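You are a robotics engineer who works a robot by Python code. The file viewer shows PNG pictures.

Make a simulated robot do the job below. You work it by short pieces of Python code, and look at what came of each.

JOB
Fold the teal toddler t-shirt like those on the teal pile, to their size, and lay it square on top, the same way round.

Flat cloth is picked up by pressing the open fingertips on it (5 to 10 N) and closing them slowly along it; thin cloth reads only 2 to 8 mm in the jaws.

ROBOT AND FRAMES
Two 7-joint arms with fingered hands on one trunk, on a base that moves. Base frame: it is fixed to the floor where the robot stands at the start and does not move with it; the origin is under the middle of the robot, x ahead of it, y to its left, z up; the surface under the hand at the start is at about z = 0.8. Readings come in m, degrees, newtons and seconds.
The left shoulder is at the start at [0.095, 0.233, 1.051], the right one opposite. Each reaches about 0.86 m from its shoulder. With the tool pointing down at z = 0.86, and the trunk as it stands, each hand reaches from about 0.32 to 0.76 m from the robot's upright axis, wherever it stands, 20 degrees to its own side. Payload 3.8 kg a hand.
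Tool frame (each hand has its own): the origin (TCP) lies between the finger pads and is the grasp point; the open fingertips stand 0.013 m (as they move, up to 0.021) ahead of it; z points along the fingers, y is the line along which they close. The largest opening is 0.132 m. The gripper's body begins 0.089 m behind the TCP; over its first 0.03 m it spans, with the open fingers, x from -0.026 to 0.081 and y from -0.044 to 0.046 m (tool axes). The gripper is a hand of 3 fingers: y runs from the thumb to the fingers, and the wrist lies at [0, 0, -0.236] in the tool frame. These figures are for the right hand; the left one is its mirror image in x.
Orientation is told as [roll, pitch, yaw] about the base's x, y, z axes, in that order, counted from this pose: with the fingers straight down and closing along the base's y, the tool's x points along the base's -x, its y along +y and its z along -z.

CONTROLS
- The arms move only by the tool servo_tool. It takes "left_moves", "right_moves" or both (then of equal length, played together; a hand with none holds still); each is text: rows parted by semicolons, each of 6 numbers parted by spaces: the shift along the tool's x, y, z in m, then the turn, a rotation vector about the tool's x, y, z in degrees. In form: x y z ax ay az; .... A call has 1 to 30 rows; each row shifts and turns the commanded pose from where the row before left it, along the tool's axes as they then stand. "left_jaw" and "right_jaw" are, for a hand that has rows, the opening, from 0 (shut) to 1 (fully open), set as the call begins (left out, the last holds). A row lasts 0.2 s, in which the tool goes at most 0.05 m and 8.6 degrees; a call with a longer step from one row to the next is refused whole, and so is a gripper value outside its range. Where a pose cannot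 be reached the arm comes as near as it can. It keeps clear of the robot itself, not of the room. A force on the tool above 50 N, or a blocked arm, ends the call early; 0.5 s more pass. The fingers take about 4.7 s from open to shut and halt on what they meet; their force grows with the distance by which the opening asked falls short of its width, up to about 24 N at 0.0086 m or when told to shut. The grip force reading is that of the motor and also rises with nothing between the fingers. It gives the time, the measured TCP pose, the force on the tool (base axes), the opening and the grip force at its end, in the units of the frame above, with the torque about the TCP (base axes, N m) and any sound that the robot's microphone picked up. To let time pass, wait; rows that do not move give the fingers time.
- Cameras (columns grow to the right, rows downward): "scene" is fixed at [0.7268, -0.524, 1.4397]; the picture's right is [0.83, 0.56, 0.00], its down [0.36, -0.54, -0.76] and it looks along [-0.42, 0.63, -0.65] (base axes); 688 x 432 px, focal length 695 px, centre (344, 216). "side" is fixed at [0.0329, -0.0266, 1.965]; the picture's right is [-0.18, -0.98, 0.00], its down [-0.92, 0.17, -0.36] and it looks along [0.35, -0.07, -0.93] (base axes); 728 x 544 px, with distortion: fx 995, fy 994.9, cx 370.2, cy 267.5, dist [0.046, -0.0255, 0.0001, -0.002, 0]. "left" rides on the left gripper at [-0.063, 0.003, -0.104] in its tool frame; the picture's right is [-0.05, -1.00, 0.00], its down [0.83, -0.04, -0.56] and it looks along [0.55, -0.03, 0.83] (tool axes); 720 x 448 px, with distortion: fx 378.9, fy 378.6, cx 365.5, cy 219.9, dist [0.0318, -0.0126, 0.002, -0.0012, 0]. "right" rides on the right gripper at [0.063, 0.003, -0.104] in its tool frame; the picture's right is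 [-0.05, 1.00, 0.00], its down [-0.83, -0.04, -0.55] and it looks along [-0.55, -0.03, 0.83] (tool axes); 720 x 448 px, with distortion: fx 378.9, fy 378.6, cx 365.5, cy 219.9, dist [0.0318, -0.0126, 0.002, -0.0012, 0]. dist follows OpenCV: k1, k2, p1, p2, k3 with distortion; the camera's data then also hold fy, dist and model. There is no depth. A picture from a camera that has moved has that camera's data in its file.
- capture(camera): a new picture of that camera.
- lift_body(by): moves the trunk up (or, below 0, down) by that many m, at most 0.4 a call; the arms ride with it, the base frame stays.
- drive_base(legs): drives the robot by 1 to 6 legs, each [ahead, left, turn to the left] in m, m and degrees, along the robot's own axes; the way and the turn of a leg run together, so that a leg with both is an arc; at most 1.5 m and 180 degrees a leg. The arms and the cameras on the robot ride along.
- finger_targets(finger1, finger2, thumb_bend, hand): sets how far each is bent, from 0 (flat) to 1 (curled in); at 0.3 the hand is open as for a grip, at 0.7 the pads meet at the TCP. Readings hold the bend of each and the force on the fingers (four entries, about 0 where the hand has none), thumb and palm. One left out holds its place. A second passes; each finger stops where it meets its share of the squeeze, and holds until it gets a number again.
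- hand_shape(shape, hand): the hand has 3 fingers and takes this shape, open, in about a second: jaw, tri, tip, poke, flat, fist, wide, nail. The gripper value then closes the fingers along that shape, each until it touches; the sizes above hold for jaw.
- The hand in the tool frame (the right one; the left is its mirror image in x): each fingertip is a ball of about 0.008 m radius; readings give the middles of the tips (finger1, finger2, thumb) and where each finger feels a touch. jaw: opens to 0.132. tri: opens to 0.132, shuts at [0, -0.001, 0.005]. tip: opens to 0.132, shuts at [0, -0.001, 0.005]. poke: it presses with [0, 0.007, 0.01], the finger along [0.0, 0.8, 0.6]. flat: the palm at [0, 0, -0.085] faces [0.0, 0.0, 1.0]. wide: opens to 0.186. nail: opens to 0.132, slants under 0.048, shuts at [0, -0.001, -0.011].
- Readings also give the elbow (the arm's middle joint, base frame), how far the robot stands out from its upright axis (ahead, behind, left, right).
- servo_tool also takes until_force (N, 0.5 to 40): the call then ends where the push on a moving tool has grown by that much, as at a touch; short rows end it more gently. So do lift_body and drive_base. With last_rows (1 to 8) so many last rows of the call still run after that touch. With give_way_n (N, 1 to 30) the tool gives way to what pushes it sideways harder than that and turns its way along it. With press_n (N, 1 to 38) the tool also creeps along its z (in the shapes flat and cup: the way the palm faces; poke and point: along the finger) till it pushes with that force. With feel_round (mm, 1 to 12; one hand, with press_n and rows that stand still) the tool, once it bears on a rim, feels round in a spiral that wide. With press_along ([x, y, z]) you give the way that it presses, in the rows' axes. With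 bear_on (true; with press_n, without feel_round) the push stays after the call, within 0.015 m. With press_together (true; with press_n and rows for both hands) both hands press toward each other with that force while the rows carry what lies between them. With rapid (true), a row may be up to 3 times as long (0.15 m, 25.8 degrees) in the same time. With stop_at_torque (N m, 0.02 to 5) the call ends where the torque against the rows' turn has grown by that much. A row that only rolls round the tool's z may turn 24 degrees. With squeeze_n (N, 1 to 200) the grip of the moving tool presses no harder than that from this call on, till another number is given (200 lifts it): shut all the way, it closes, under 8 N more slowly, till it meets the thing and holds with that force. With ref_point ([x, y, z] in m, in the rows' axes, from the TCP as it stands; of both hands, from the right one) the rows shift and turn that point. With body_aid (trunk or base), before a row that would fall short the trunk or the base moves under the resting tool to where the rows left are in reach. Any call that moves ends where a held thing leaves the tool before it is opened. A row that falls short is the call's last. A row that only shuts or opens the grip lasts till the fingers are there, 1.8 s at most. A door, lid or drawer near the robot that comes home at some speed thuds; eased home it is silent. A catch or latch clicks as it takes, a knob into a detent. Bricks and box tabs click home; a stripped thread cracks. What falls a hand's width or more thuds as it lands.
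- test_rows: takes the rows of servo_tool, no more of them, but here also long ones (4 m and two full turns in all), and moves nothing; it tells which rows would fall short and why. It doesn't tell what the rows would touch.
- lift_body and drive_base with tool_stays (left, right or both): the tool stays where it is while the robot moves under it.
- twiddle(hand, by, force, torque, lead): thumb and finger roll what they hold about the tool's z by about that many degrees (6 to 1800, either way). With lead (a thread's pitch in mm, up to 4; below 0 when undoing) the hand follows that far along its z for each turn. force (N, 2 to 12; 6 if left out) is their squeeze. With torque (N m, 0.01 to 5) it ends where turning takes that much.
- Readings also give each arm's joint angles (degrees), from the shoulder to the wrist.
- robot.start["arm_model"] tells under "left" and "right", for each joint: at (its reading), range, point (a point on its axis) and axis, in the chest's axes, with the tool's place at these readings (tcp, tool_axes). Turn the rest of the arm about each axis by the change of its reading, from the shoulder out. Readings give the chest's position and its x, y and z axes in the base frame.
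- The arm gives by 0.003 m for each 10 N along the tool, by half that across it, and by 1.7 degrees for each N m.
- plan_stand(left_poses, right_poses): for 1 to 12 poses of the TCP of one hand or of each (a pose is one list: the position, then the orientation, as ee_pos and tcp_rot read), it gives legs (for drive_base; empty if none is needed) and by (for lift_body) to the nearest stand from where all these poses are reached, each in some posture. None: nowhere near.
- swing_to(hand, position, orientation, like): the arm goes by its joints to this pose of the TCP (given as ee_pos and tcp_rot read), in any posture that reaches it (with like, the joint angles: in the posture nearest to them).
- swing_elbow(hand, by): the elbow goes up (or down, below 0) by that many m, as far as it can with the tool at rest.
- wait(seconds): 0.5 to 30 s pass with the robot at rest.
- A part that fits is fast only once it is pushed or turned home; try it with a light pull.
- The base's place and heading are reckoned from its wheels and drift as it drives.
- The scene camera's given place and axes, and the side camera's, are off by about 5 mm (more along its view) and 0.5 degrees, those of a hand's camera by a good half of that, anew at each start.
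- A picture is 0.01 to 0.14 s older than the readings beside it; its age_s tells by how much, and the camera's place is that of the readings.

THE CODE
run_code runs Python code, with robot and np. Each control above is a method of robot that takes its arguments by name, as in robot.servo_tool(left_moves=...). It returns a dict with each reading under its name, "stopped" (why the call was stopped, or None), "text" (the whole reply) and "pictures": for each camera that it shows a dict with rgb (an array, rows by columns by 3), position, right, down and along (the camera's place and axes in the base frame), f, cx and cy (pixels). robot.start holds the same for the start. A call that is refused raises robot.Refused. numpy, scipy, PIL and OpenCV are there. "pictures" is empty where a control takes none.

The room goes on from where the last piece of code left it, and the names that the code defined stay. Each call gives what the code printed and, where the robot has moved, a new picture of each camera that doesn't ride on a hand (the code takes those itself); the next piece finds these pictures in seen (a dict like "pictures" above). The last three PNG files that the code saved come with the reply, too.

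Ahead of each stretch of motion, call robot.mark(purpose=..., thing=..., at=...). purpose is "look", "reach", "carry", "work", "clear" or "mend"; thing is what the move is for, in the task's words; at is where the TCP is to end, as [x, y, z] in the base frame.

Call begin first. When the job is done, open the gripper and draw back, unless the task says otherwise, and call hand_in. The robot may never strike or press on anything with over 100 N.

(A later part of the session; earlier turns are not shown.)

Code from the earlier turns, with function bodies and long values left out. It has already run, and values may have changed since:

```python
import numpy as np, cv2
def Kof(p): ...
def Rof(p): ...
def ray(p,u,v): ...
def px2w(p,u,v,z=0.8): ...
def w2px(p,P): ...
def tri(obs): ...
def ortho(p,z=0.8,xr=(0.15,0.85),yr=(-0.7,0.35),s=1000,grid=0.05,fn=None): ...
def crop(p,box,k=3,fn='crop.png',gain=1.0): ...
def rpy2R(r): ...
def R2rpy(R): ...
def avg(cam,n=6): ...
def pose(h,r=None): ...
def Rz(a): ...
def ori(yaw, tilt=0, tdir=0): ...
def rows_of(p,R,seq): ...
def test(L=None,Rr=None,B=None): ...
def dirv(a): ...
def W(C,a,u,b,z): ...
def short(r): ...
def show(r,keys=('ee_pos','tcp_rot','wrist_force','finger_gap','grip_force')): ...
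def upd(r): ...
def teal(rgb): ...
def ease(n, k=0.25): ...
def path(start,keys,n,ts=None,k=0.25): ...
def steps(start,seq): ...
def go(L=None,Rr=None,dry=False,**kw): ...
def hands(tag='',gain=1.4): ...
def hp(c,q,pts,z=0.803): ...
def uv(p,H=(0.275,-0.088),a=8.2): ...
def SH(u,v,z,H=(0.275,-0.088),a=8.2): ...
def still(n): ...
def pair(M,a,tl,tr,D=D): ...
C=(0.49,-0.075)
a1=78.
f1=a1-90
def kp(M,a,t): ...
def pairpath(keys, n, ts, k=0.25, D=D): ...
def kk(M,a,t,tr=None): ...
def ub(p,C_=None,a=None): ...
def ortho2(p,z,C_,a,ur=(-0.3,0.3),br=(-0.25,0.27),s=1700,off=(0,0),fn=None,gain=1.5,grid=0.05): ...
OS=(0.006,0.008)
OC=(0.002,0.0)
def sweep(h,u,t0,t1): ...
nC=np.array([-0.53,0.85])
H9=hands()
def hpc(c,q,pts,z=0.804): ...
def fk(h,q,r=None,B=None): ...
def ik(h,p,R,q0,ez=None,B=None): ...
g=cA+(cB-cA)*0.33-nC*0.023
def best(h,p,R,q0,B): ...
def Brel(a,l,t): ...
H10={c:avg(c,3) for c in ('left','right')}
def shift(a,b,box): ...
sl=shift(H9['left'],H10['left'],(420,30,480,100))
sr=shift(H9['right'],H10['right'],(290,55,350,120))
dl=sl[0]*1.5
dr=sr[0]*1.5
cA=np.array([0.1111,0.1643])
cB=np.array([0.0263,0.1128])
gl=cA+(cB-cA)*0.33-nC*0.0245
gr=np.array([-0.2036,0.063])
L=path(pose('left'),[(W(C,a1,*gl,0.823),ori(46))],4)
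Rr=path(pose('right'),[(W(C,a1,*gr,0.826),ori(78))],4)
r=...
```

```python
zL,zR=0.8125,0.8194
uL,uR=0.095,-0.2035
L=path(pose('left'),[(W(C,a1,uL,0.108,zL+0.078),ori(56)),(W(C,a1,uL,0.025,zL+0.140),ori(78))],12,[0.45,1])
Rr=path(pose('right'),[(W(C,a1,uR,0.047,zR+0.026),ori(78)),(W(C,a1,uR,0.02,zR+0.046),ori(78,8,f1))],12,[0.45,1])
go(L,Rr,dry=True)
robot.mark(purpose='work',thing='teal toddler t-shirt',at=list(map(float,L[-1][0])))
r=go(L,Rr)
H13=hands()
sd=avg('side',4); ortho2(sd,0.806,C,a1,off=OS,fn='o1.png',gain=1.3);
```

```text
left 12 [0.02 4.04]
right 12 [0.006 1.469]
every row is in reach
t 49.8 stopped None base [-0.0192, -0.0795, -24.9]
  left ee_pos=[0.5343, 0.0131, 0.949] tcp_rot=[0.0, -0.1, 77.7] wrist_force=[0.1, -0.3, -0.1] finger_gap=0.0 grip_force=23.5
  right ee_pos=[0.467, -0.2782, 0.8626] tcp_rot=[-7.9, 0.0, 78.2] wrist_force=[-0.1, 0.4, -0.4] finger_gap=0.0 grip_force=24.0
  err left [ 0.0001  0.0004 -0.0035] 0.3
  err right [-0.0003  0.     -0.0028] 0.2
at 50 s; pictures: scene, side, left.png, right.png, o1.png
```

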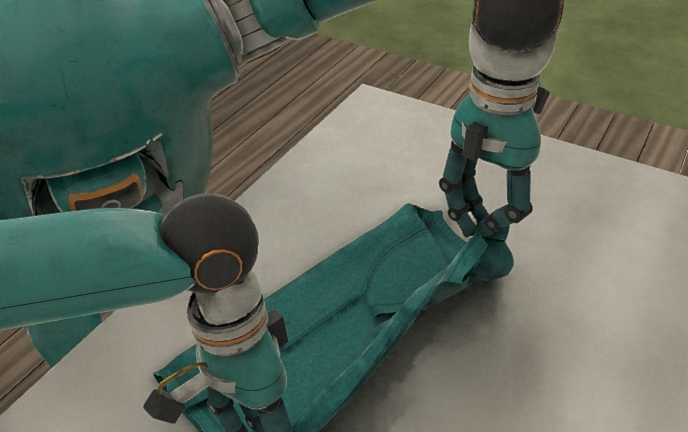

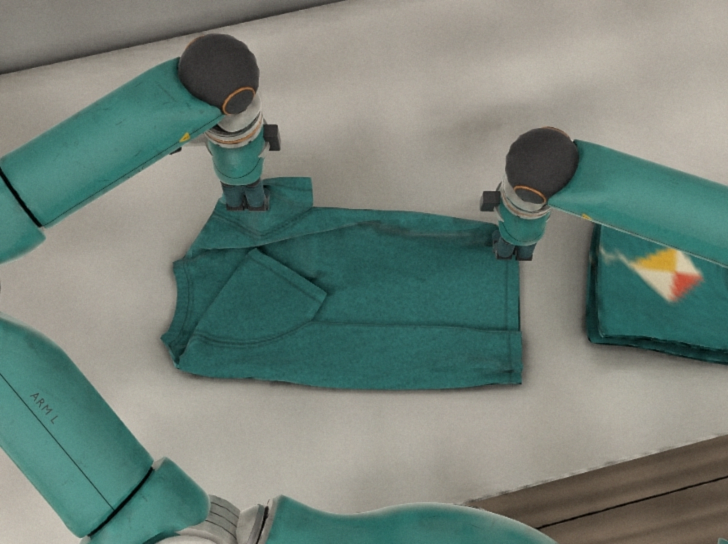

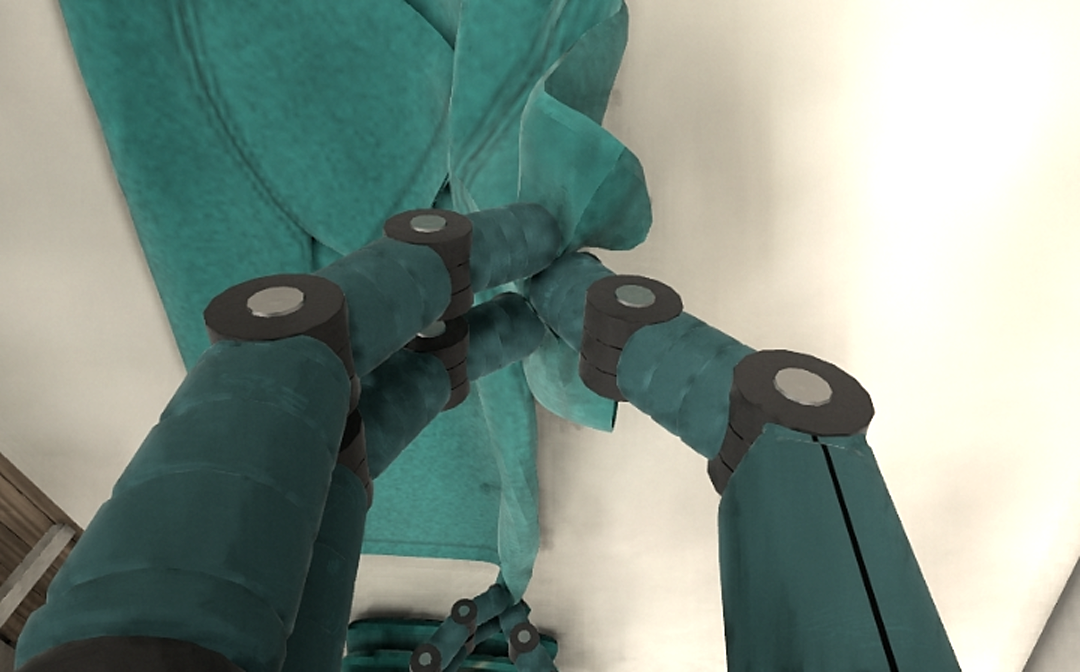

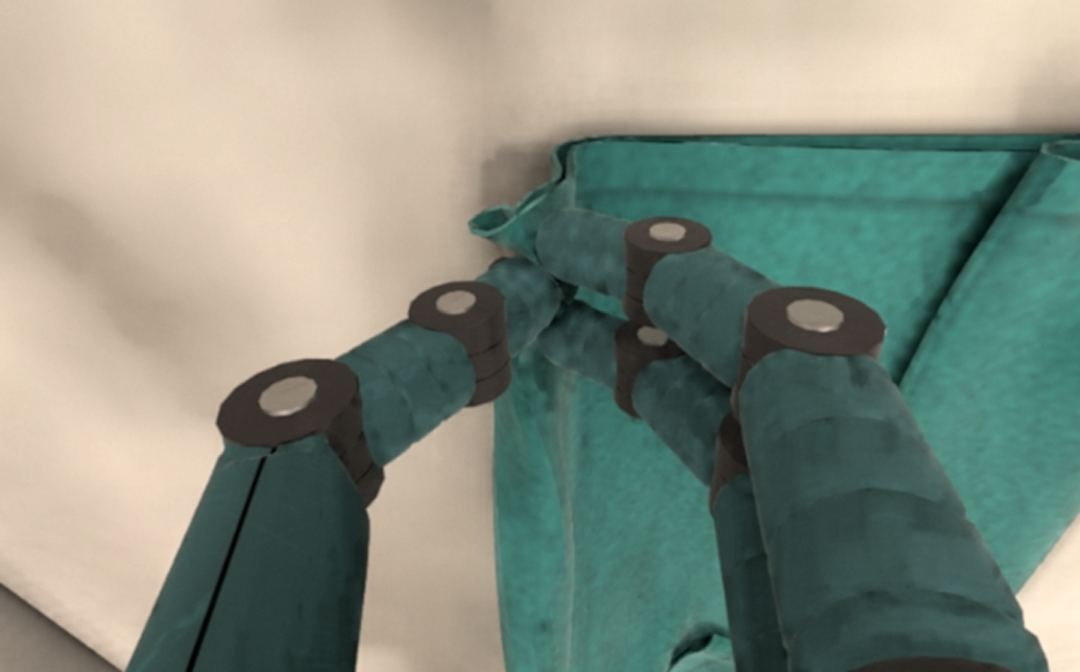

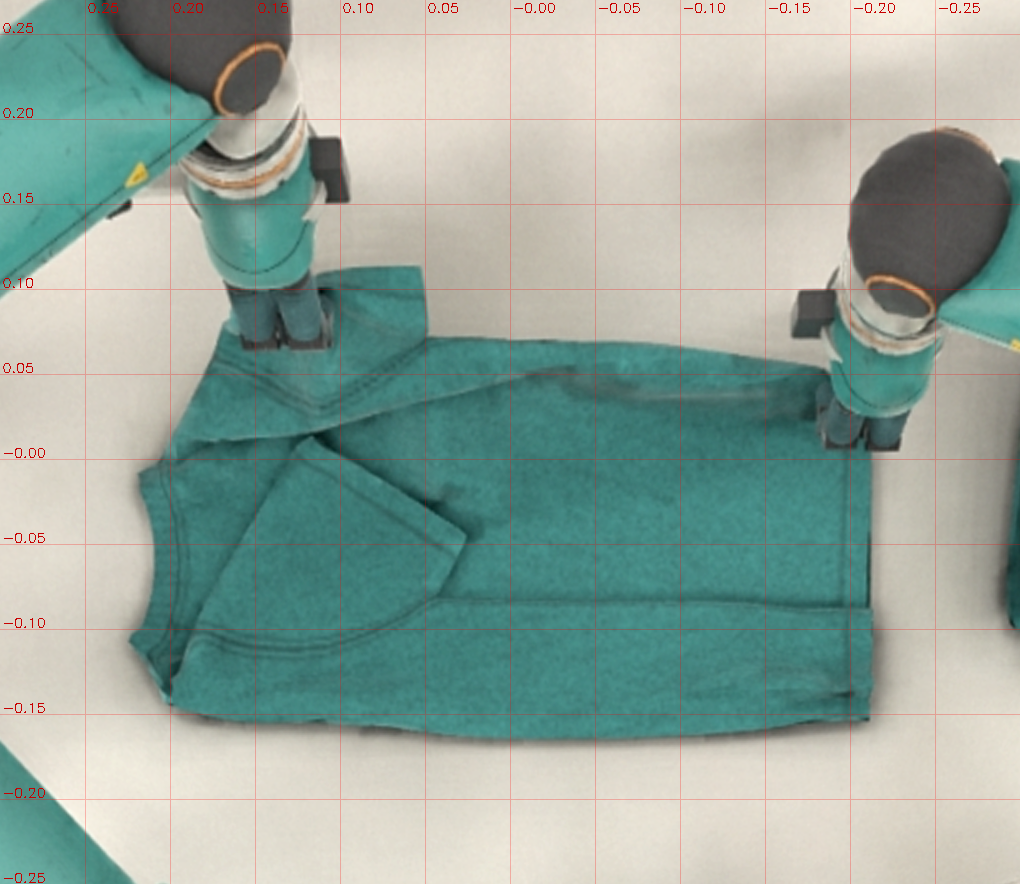

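```python
sc=avg('scene',6); crop(sc,(290,170,560,432),4,'c1.png',1.7)
crop(sd,(140,130,400,330),4,'c2.png',1.6);
```

```text
at 50 s; pictures: c1.png, c2.png
```

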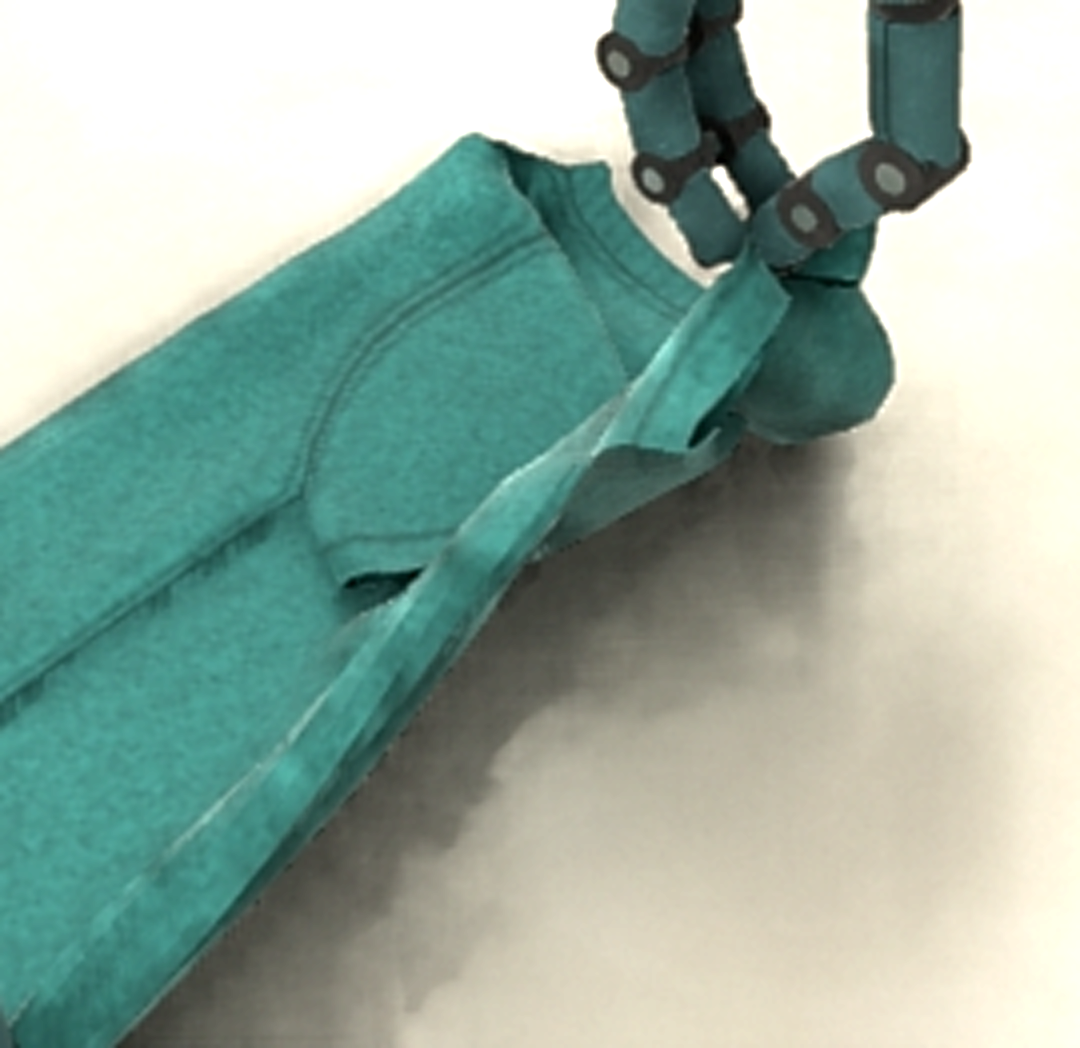

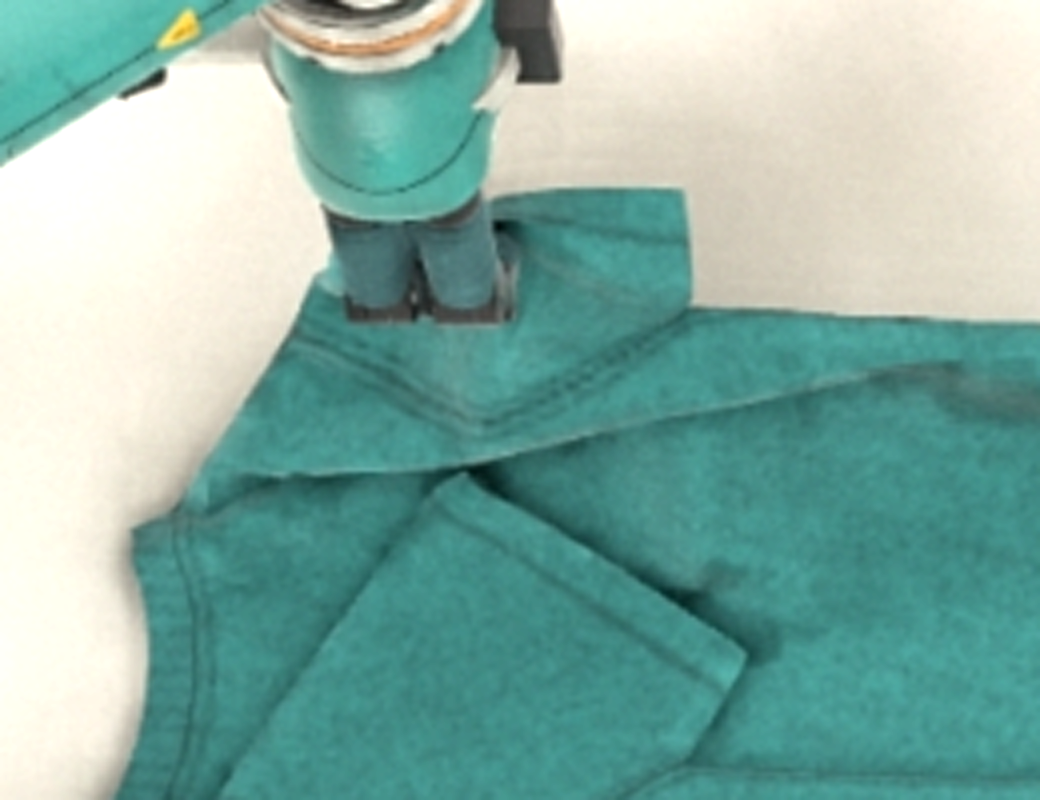

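```python
L=path(pose('left'),[(W(C,a1,uL,-0.04,zL+0.105),ori(92,4,f1)),(W(C,a1,uL,-0.082,zL+0.04),ori(104,5,f1))],11,[0.5,1])
Rr=path(pose('right'),[(W(C,a1,uR,0.002,zR+0.038),ori(78,20,f1)),(W(C,a1,uR,-0.011,zR+0.022),ori(78,30,f1))],11,[0.5,1])
go(L,Rr,dry=True)
robot.mark(purpose='work',thing='teal toddler t-shirt',at=list(map(float,L[-1][0])))
r=go(L,Rr); print(r['left_joint angles'])
H14=hands()
sd=avg('side',4); ortho2(sd,0.808,C,a1,off=OS,fn='o1.png',gain=1.3);
```

```text
left 11 [0.018 3.28 ]
right 11 [0.005 2.673]
every row is in reach
t 52.5 stopped None base [-0.0192, -0.0795, -24.9]
  left ee_pos=[0.4288, 0.0348, 0.8522] tcp_rot=[-4.4, 1.9, 104.3] wrist_force=[0.0, -0.1, 0.0] finger_gap=0.0 grip_force=24.0
  right ee_pos=[0.4375, -0.2721, 0.8414] tcp_rot=[-29.8, 0.1, 77.9] wrist_force=[0.0, 0.1, -0.6] finger_gap=0.0 grip_force=24.1
  err left [-0.0007 -0.0002 -0.0003] 0.5
  err right [ 0.0006 -0.0003  0.    ] 0.2
[-33.0, 115.5, 67.6, 136.0, -80.7, 76.9, 101.7]
at 53 s; pictures: scene, side, left.png, right.png, o1.png
```

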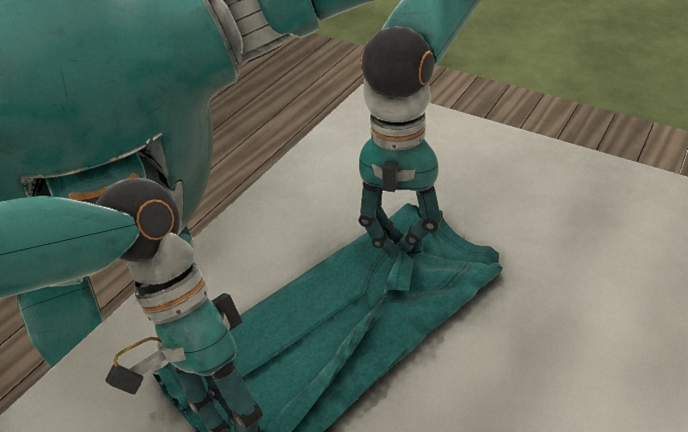

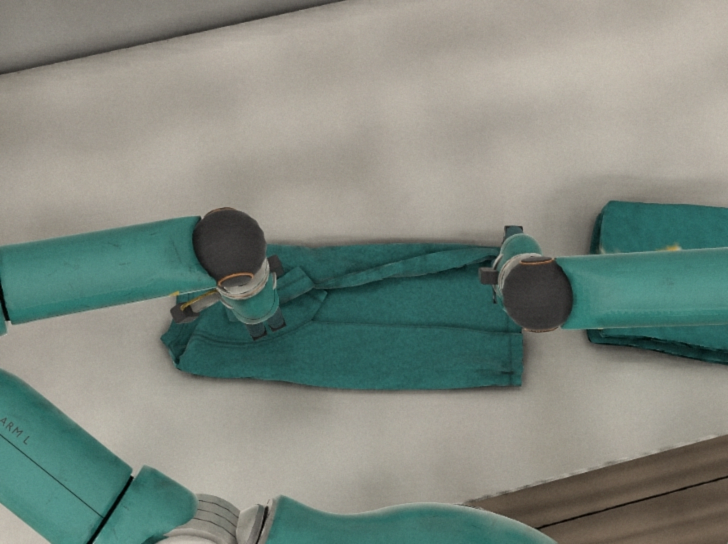

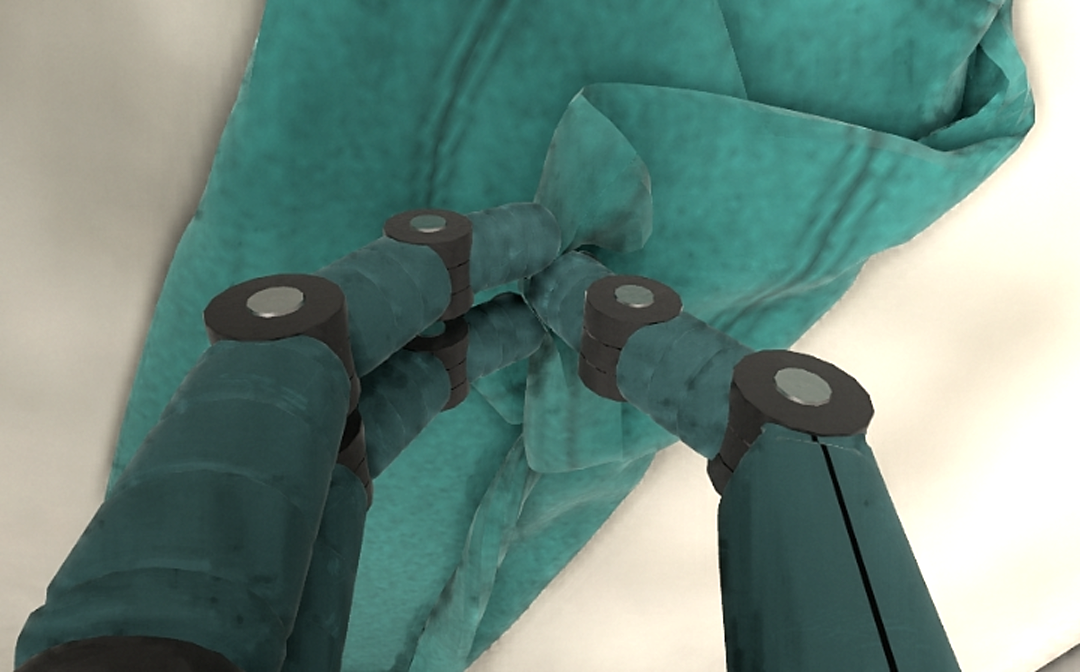

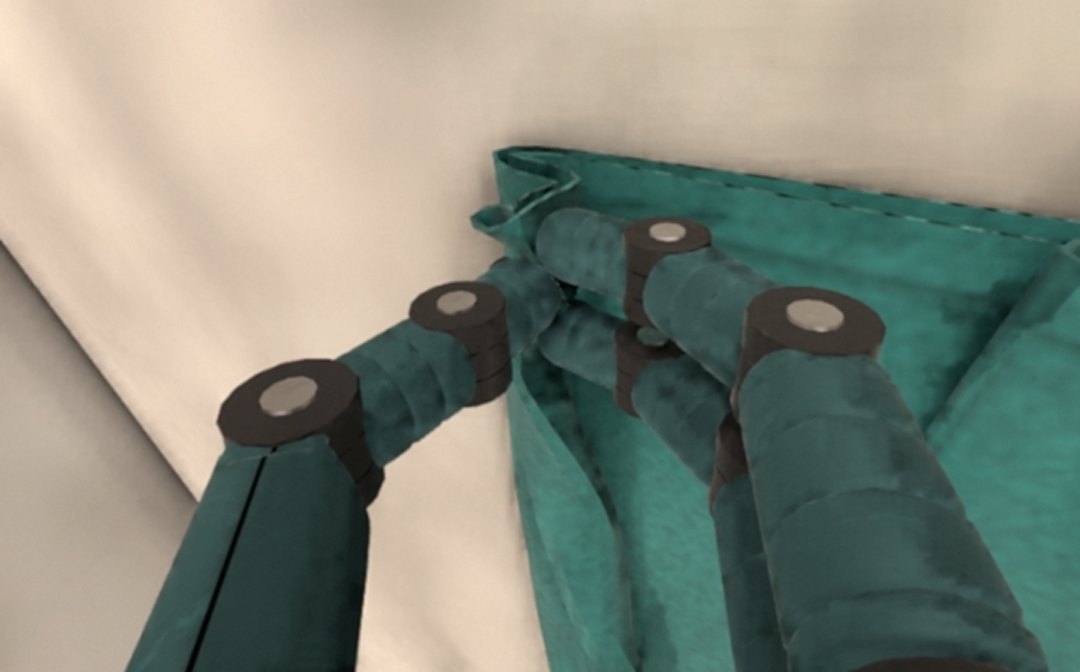

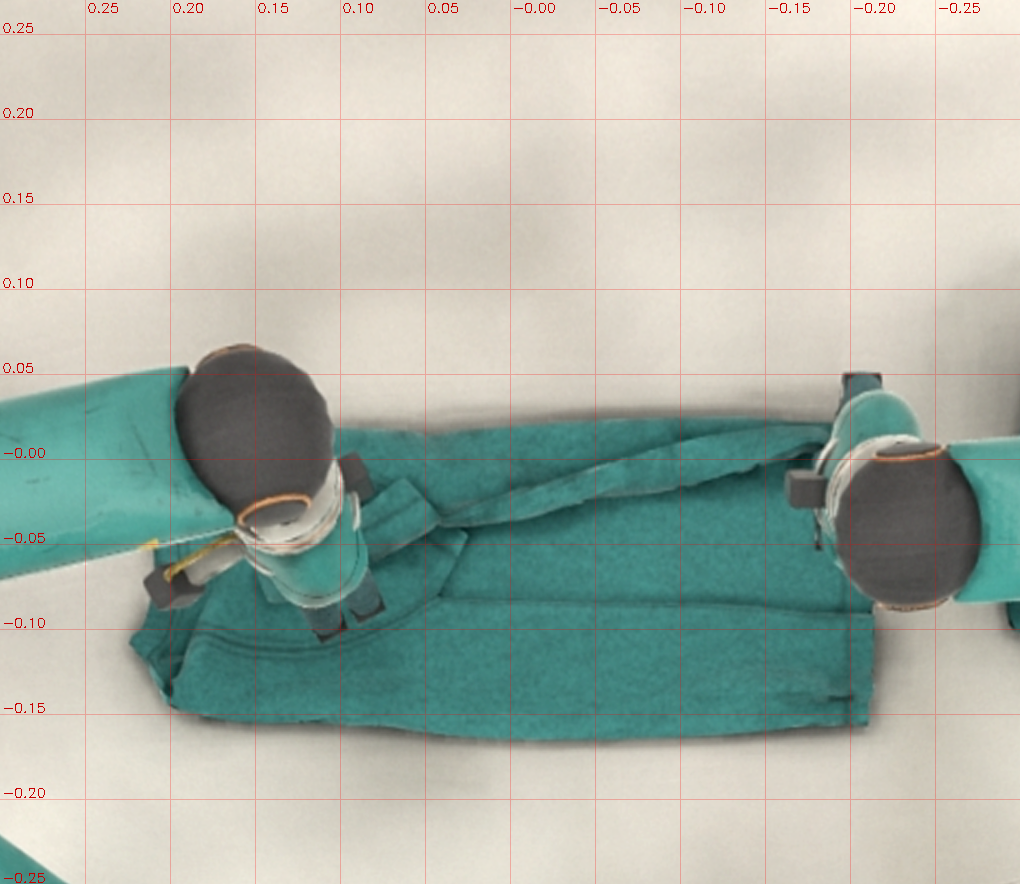

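```python
L=path(pose('left'),[(W(C,a1,uL-0.002,-0.094,zL+0.024),ori(104,0,f1)),(W(C,a1,uL-0.018,-0.135,zL+0.02),ori(104,-10,f1)),(W(C,a1,uL-0.026,-0.15,zL+0.07),ori(100,-14,f1))],14,[0.35,0.75,1],k=0.1)
Rr=path(pose('right'),[(W(C,a1,uR,-0.026,zR+0.016),ori(78,15,f1)),(W(C,a1,uR,-0.07,zR+0.013),ori(78,0,f1)),(W(C,a1,uR,-0.085,zR+0.065),ori(78,0,f1))],14,[0.35,0.75,1],k=0.1)
go(L,Rr,dry=True)
robot.mark(purpose='clear',thing='teal toddler t-shirt',at=list(map(float,L[-1][0])))
r=go(L,Rr,left_jaw=0.25,right_jaw=0.25); print(r['left_joint angles'])
H15=hands()
sd=avg('side',4); ortho2(sd,0.808,C,a1,off=OS,fn='o1.png',gain=1.3);
```

```text
left 14 [0.018 1.921]
right 14 [0.019 3.249]
every row is in reach
t 56.0 stopped None base [-0.0192, -0.0795, -24.9]
  left ee_pos=[0.358, 0.0235, 0.8828] tcp_rot=[13.0, -4.9, 99.1] wrist_force=[0.2, -0.5, 0.4] finger_gap=0.0324 grip_force=0.1
  right ee_pos=[0.3638, -0.2566, 0.8833] tcp_rot=[-0.3, -0.1, 77.8] wrist_force=[0.0, -0.3, -0.8] finger_gap=0.0338 grip_force=0.1
  err left [ 0.0004 -0.0002  0.0003] 0.4
  err right [-0.0007 -0.0002 -0.0011] 0.4
[-31.4, 120.2, 71.6, 132.4, -57.5, 83.6, 95.5]
at 56 s; pictures: scene, side, left.png, right.png, o1.png
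```

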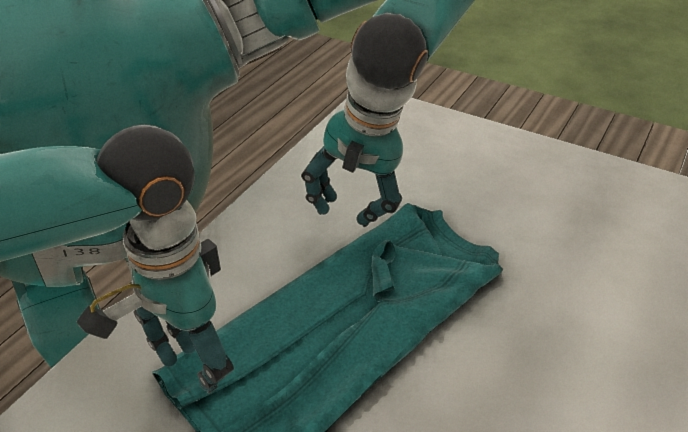

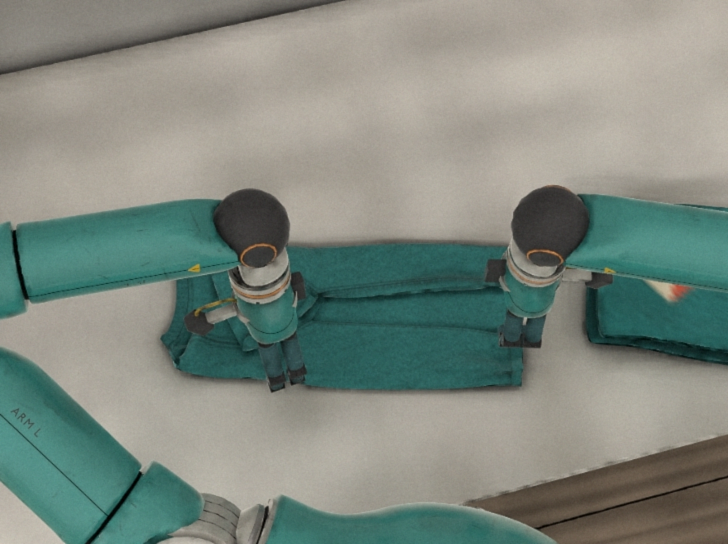

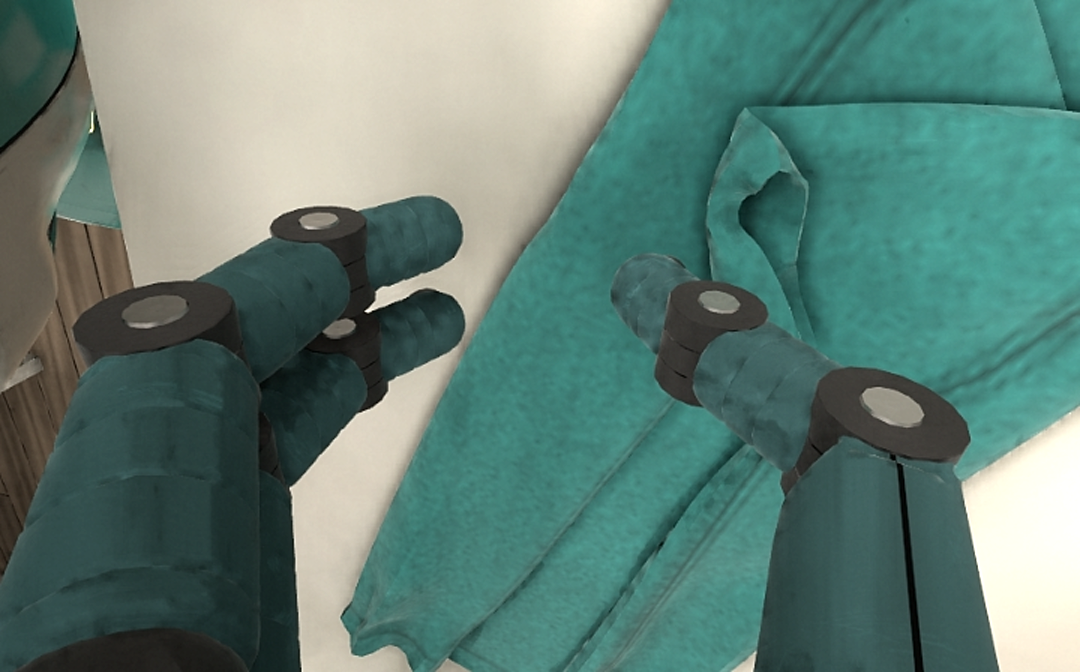

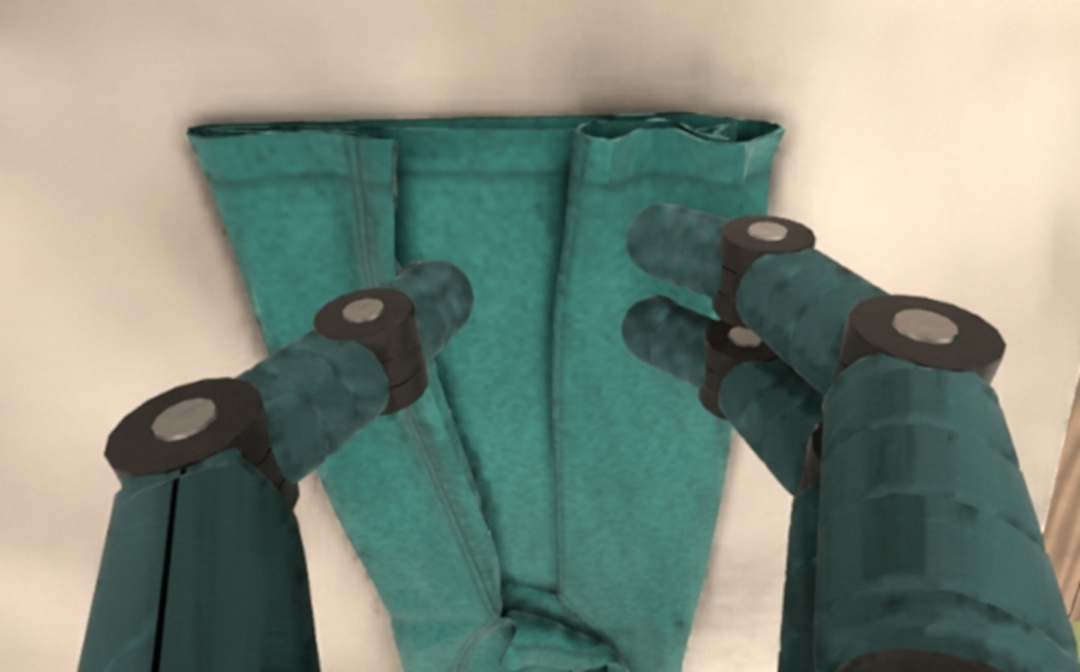

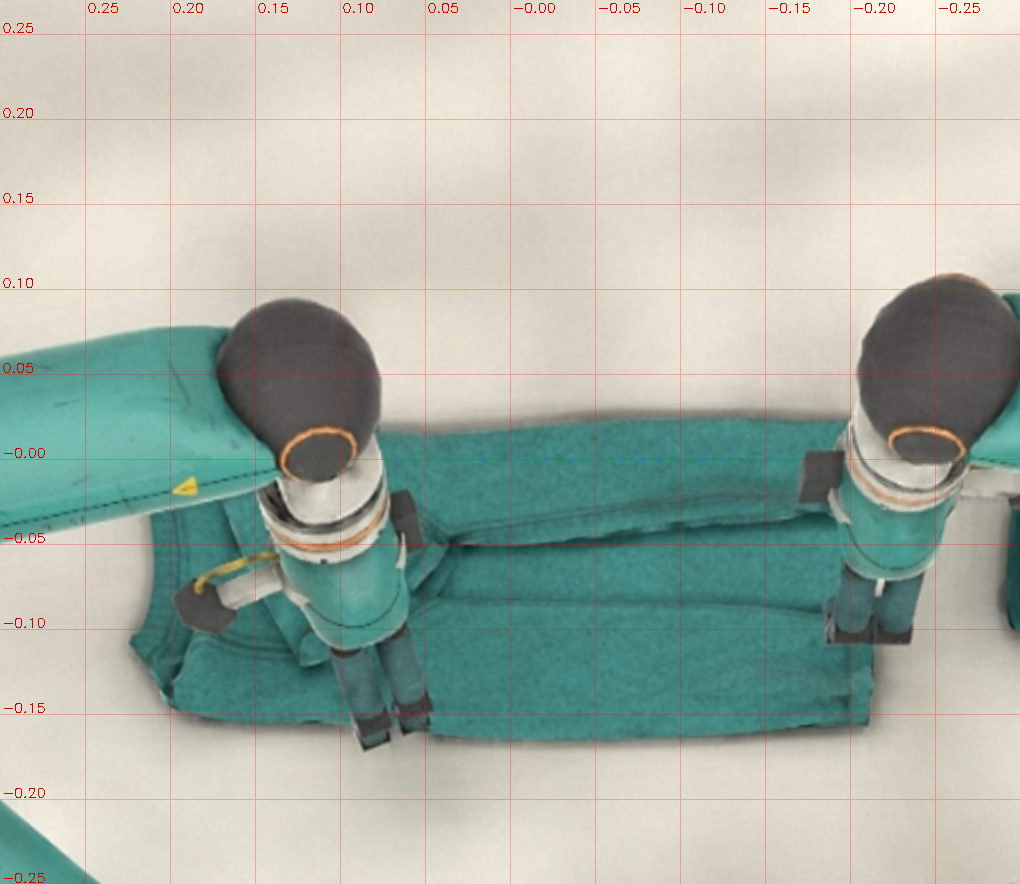

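```python
sc=avg('scene',6); crop(sc,(320,190,520,350),5,'c1.png',1.7)
for a_,b_ in [((747,108),(387,240)),((808,186),(397,254))]:
    print(tri([(H15['left'],(a_[0]+13)/1.5,(a_[1]+11)/1.5),(sc,*b_)]))
ortho2(sc,0.812,C,a1,off=OC,fn='o1.png',gain=1.5);
```

```text
(array([0.39578942, 0.06511486, 0.82349353]), [np.float64(0.002), np.float64(0.002)])
(array([0.41942263, 0.05042079, 0.82212074]), [np.float64(0.0023), np.float64(0.0023)])
at 56 s; pictures: c1.png, o1.png
```

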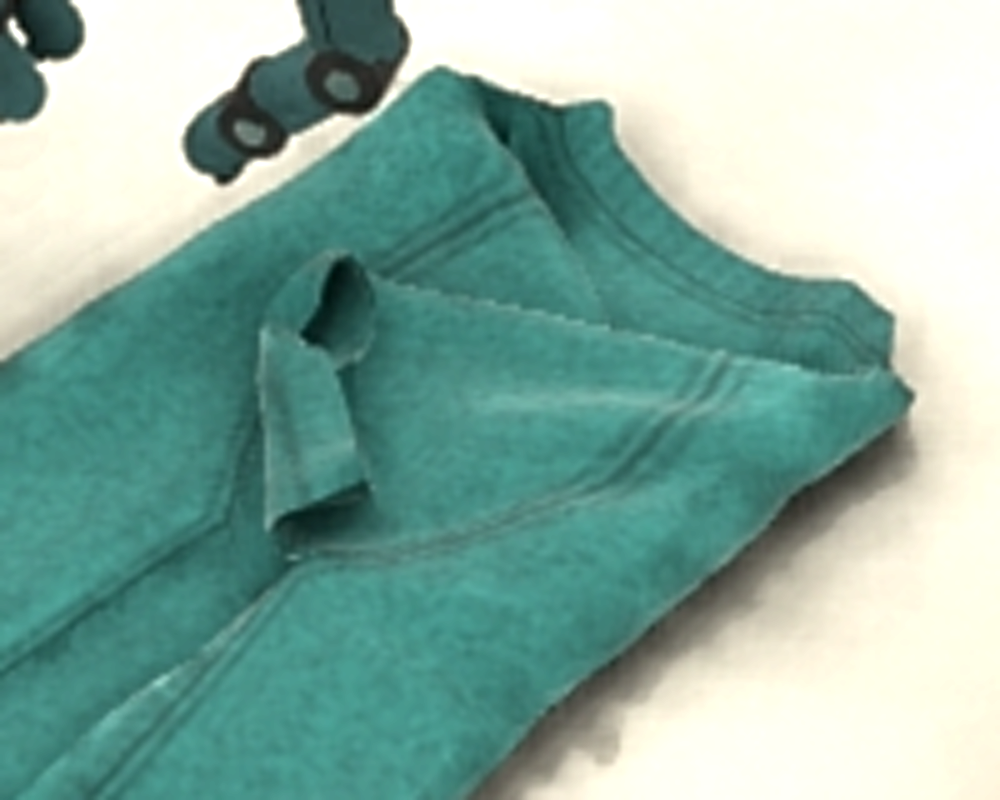

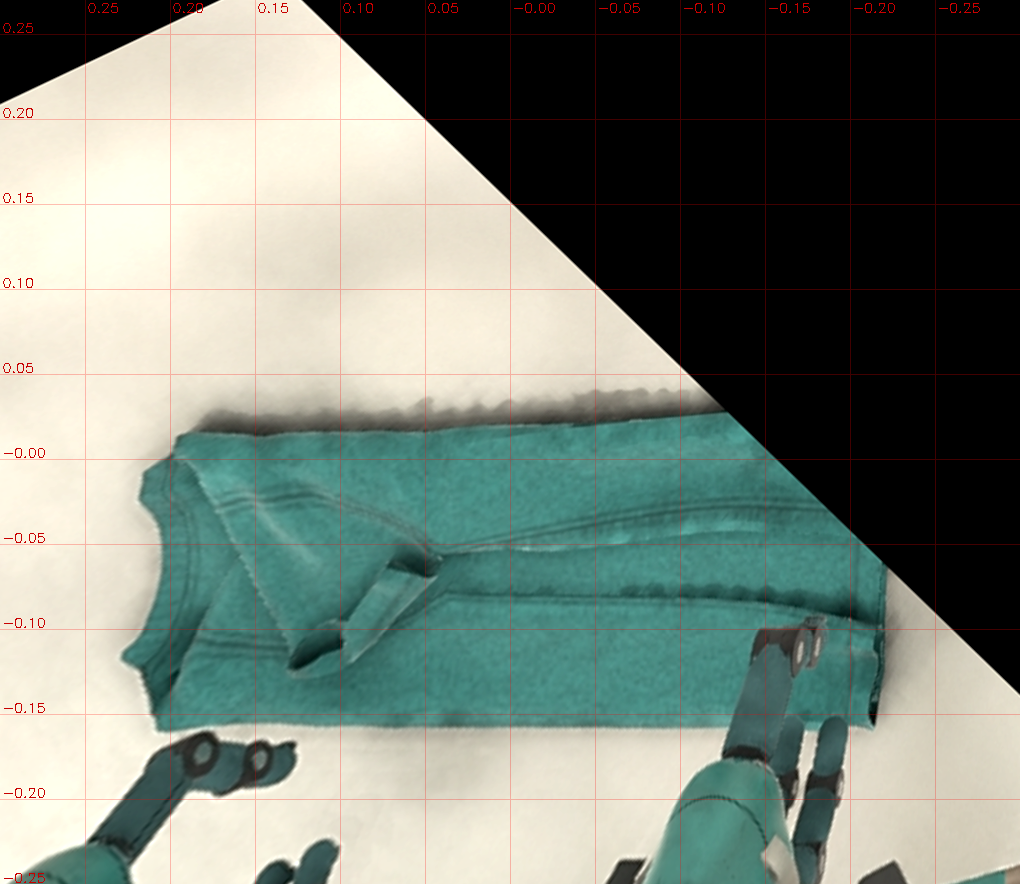

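```python
Qb=ori(108,17,198); th=np.array([0,-0.0255,0.004])
def TH(u,b,z): return W(C,a1,u,b,z)-Qb@th
L=path(pose('left'),[(TH(0.100,-0.068,0.848),Qb),(TH(0.106,-0.060,0.824),Qb),(TH(0.092,-0.080,0.8185),Qb),(TH(0.064,-0.120,0.8195),Qb),(TH(0.045,-0.135,0.875),Qb)],20,[0.25,0.4,0.53,0.78,1],k=0.1)
go(L,dry=True); print([np.round((p+Q@th)[2],3) for p,Q in L])
robot.mark(purpose='work',thing='teal toddler t-shirt',at=list(map(float,L[-1][0])))
r=go(L)
H16=hands()
sc=avg('scene',6); crop(sc,(320,190,520,350),5,'c1.png',1.7);
```

```text
left 20 [0.016 2.377]
every row is in reach
[np.float64(0.872), np.float64(0.868), np.float64(0.864), np.float64(0.858), np.float64(0.851), np.float64(0.842), np.float64(0.833), np.float64(0.825), np.float64(0.821), np.float64(0.819), np.float64(0.818), np.float64(0.816), np.float64(0.814), np.float64(0.814), np.float64(0.818), np.float64(0.826), np.float64(0.839), np.float64(0.853), np.float64(0.868), np.float64(0.875)]
t 60.4 stopped None base [-0.0192, -0.0795, -24.9]
  left ee_pos=[0.345, -0.0096, 0.8864] tcp_rot=[16.8, 0.1, 108.2] wrist_force=[0.1, -0.1, 0.5] finger_gap=0.0324 grip_force=0.0
  right ee_pos=[0.364, -0.2564, 0.8836] tcp_rot=[-0.2, -0.1, 77.9] wrist_force=[0.0, -0.4, -0.8] finger_gap=0.0338 grip_force=0.1
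  err left [-0.0002  0.0005  0.0001] 0.3
at 60 s; pictures: scene, side, left.png, right.png, c1.png
```

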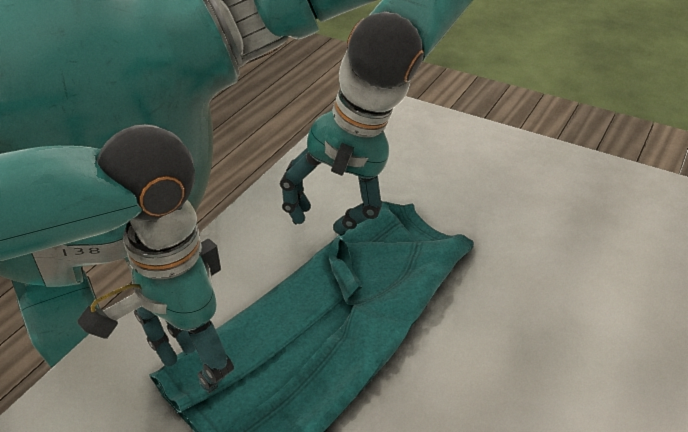

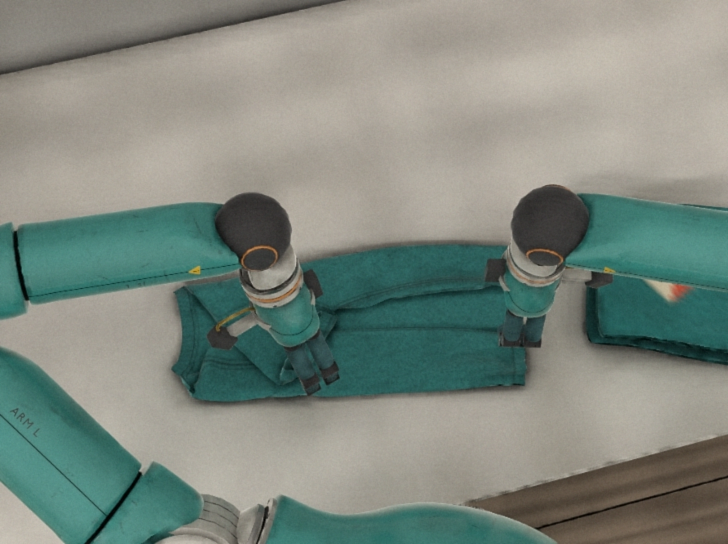

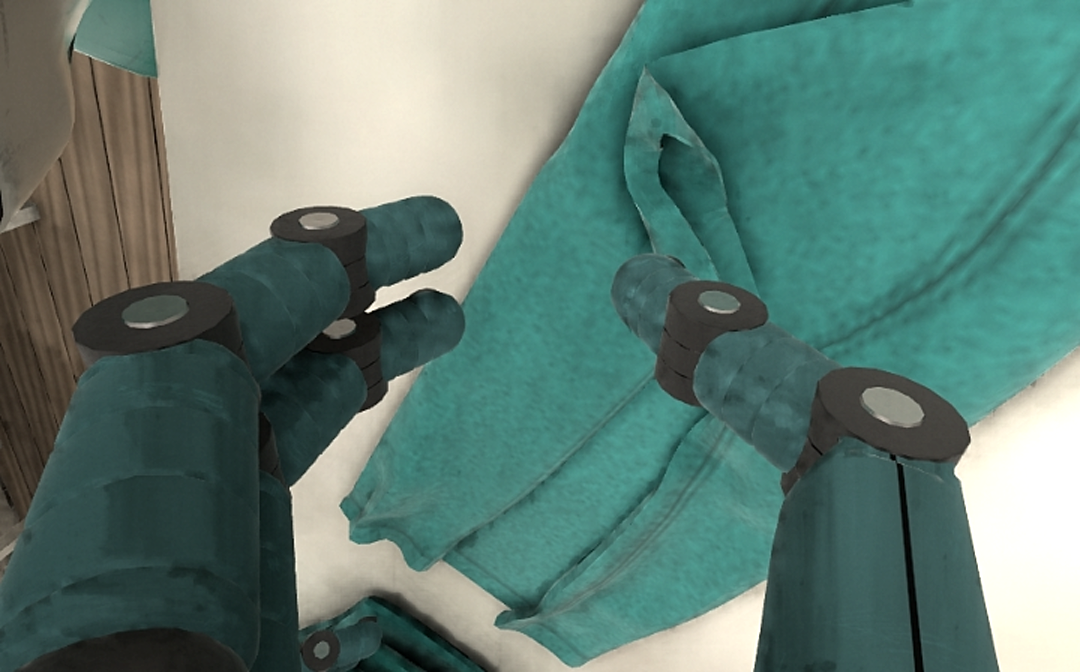

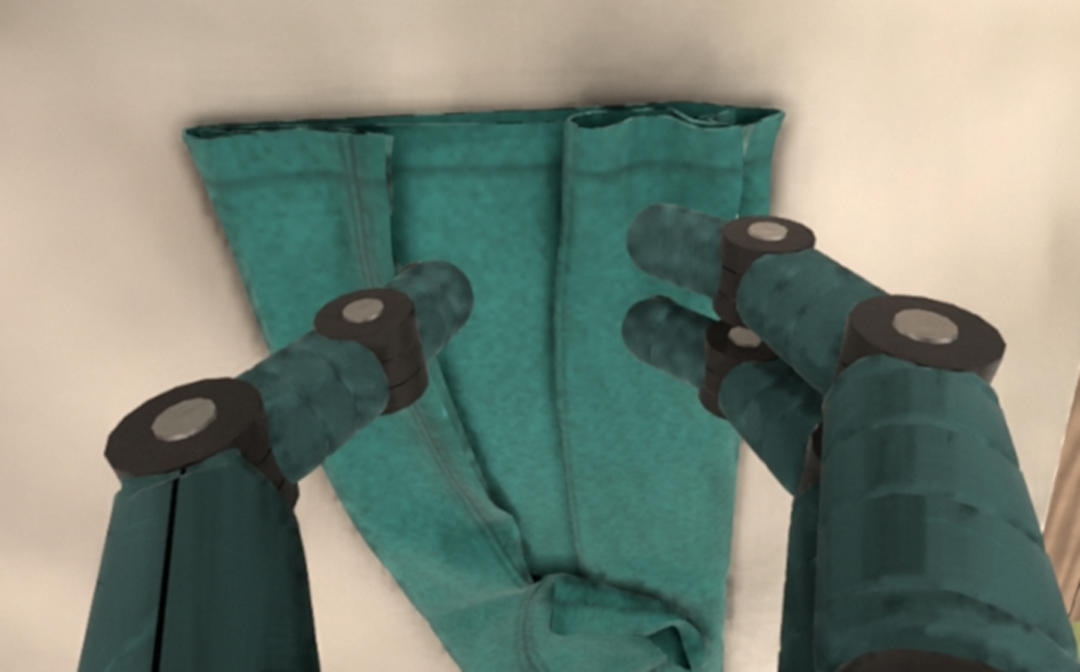

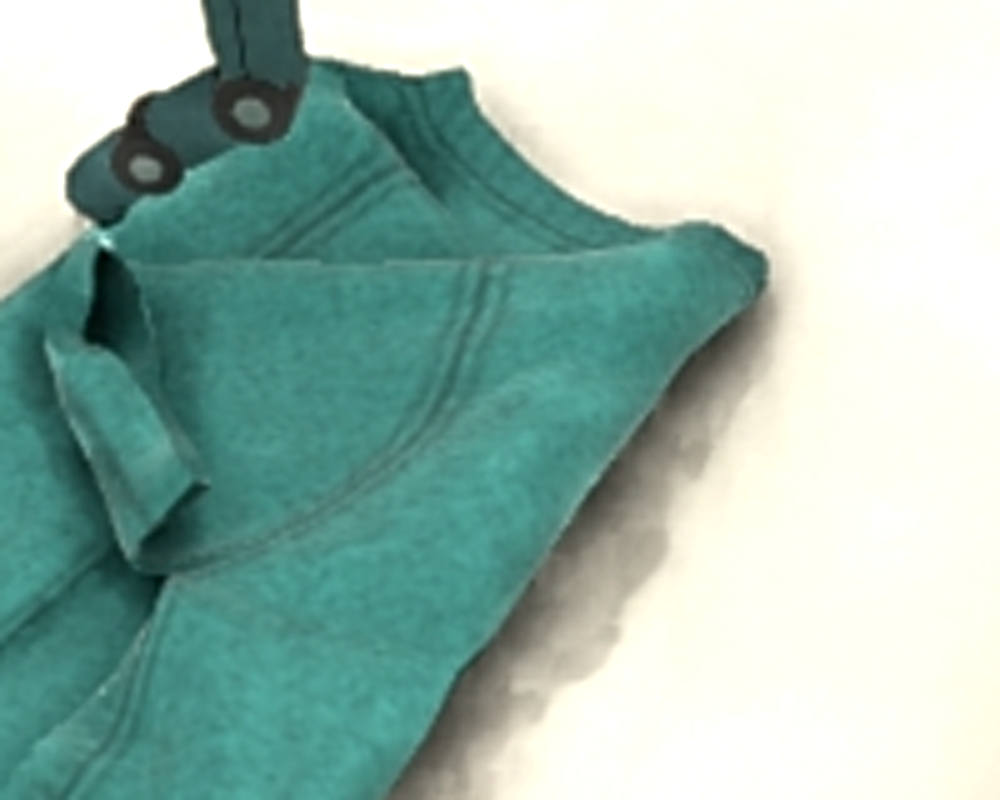

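```python
sd=avg('side',6); ortho2(sd,0.808,C,a1,ur=(-0.27,0.27),br=(-0.24,0.08),s=2000,off=OS,fn='o1.png',gain=1.3,grid=0.025)
ortho2(sc,0.810,C,a1,ur=(-0.27,0.27),br=(-0.24,0.08),s=2000,off=OC,fn='o2.png',gain=1.5,grid=0.025);
```

```text
at 60 s; pictures: o1.png, o2.png
```

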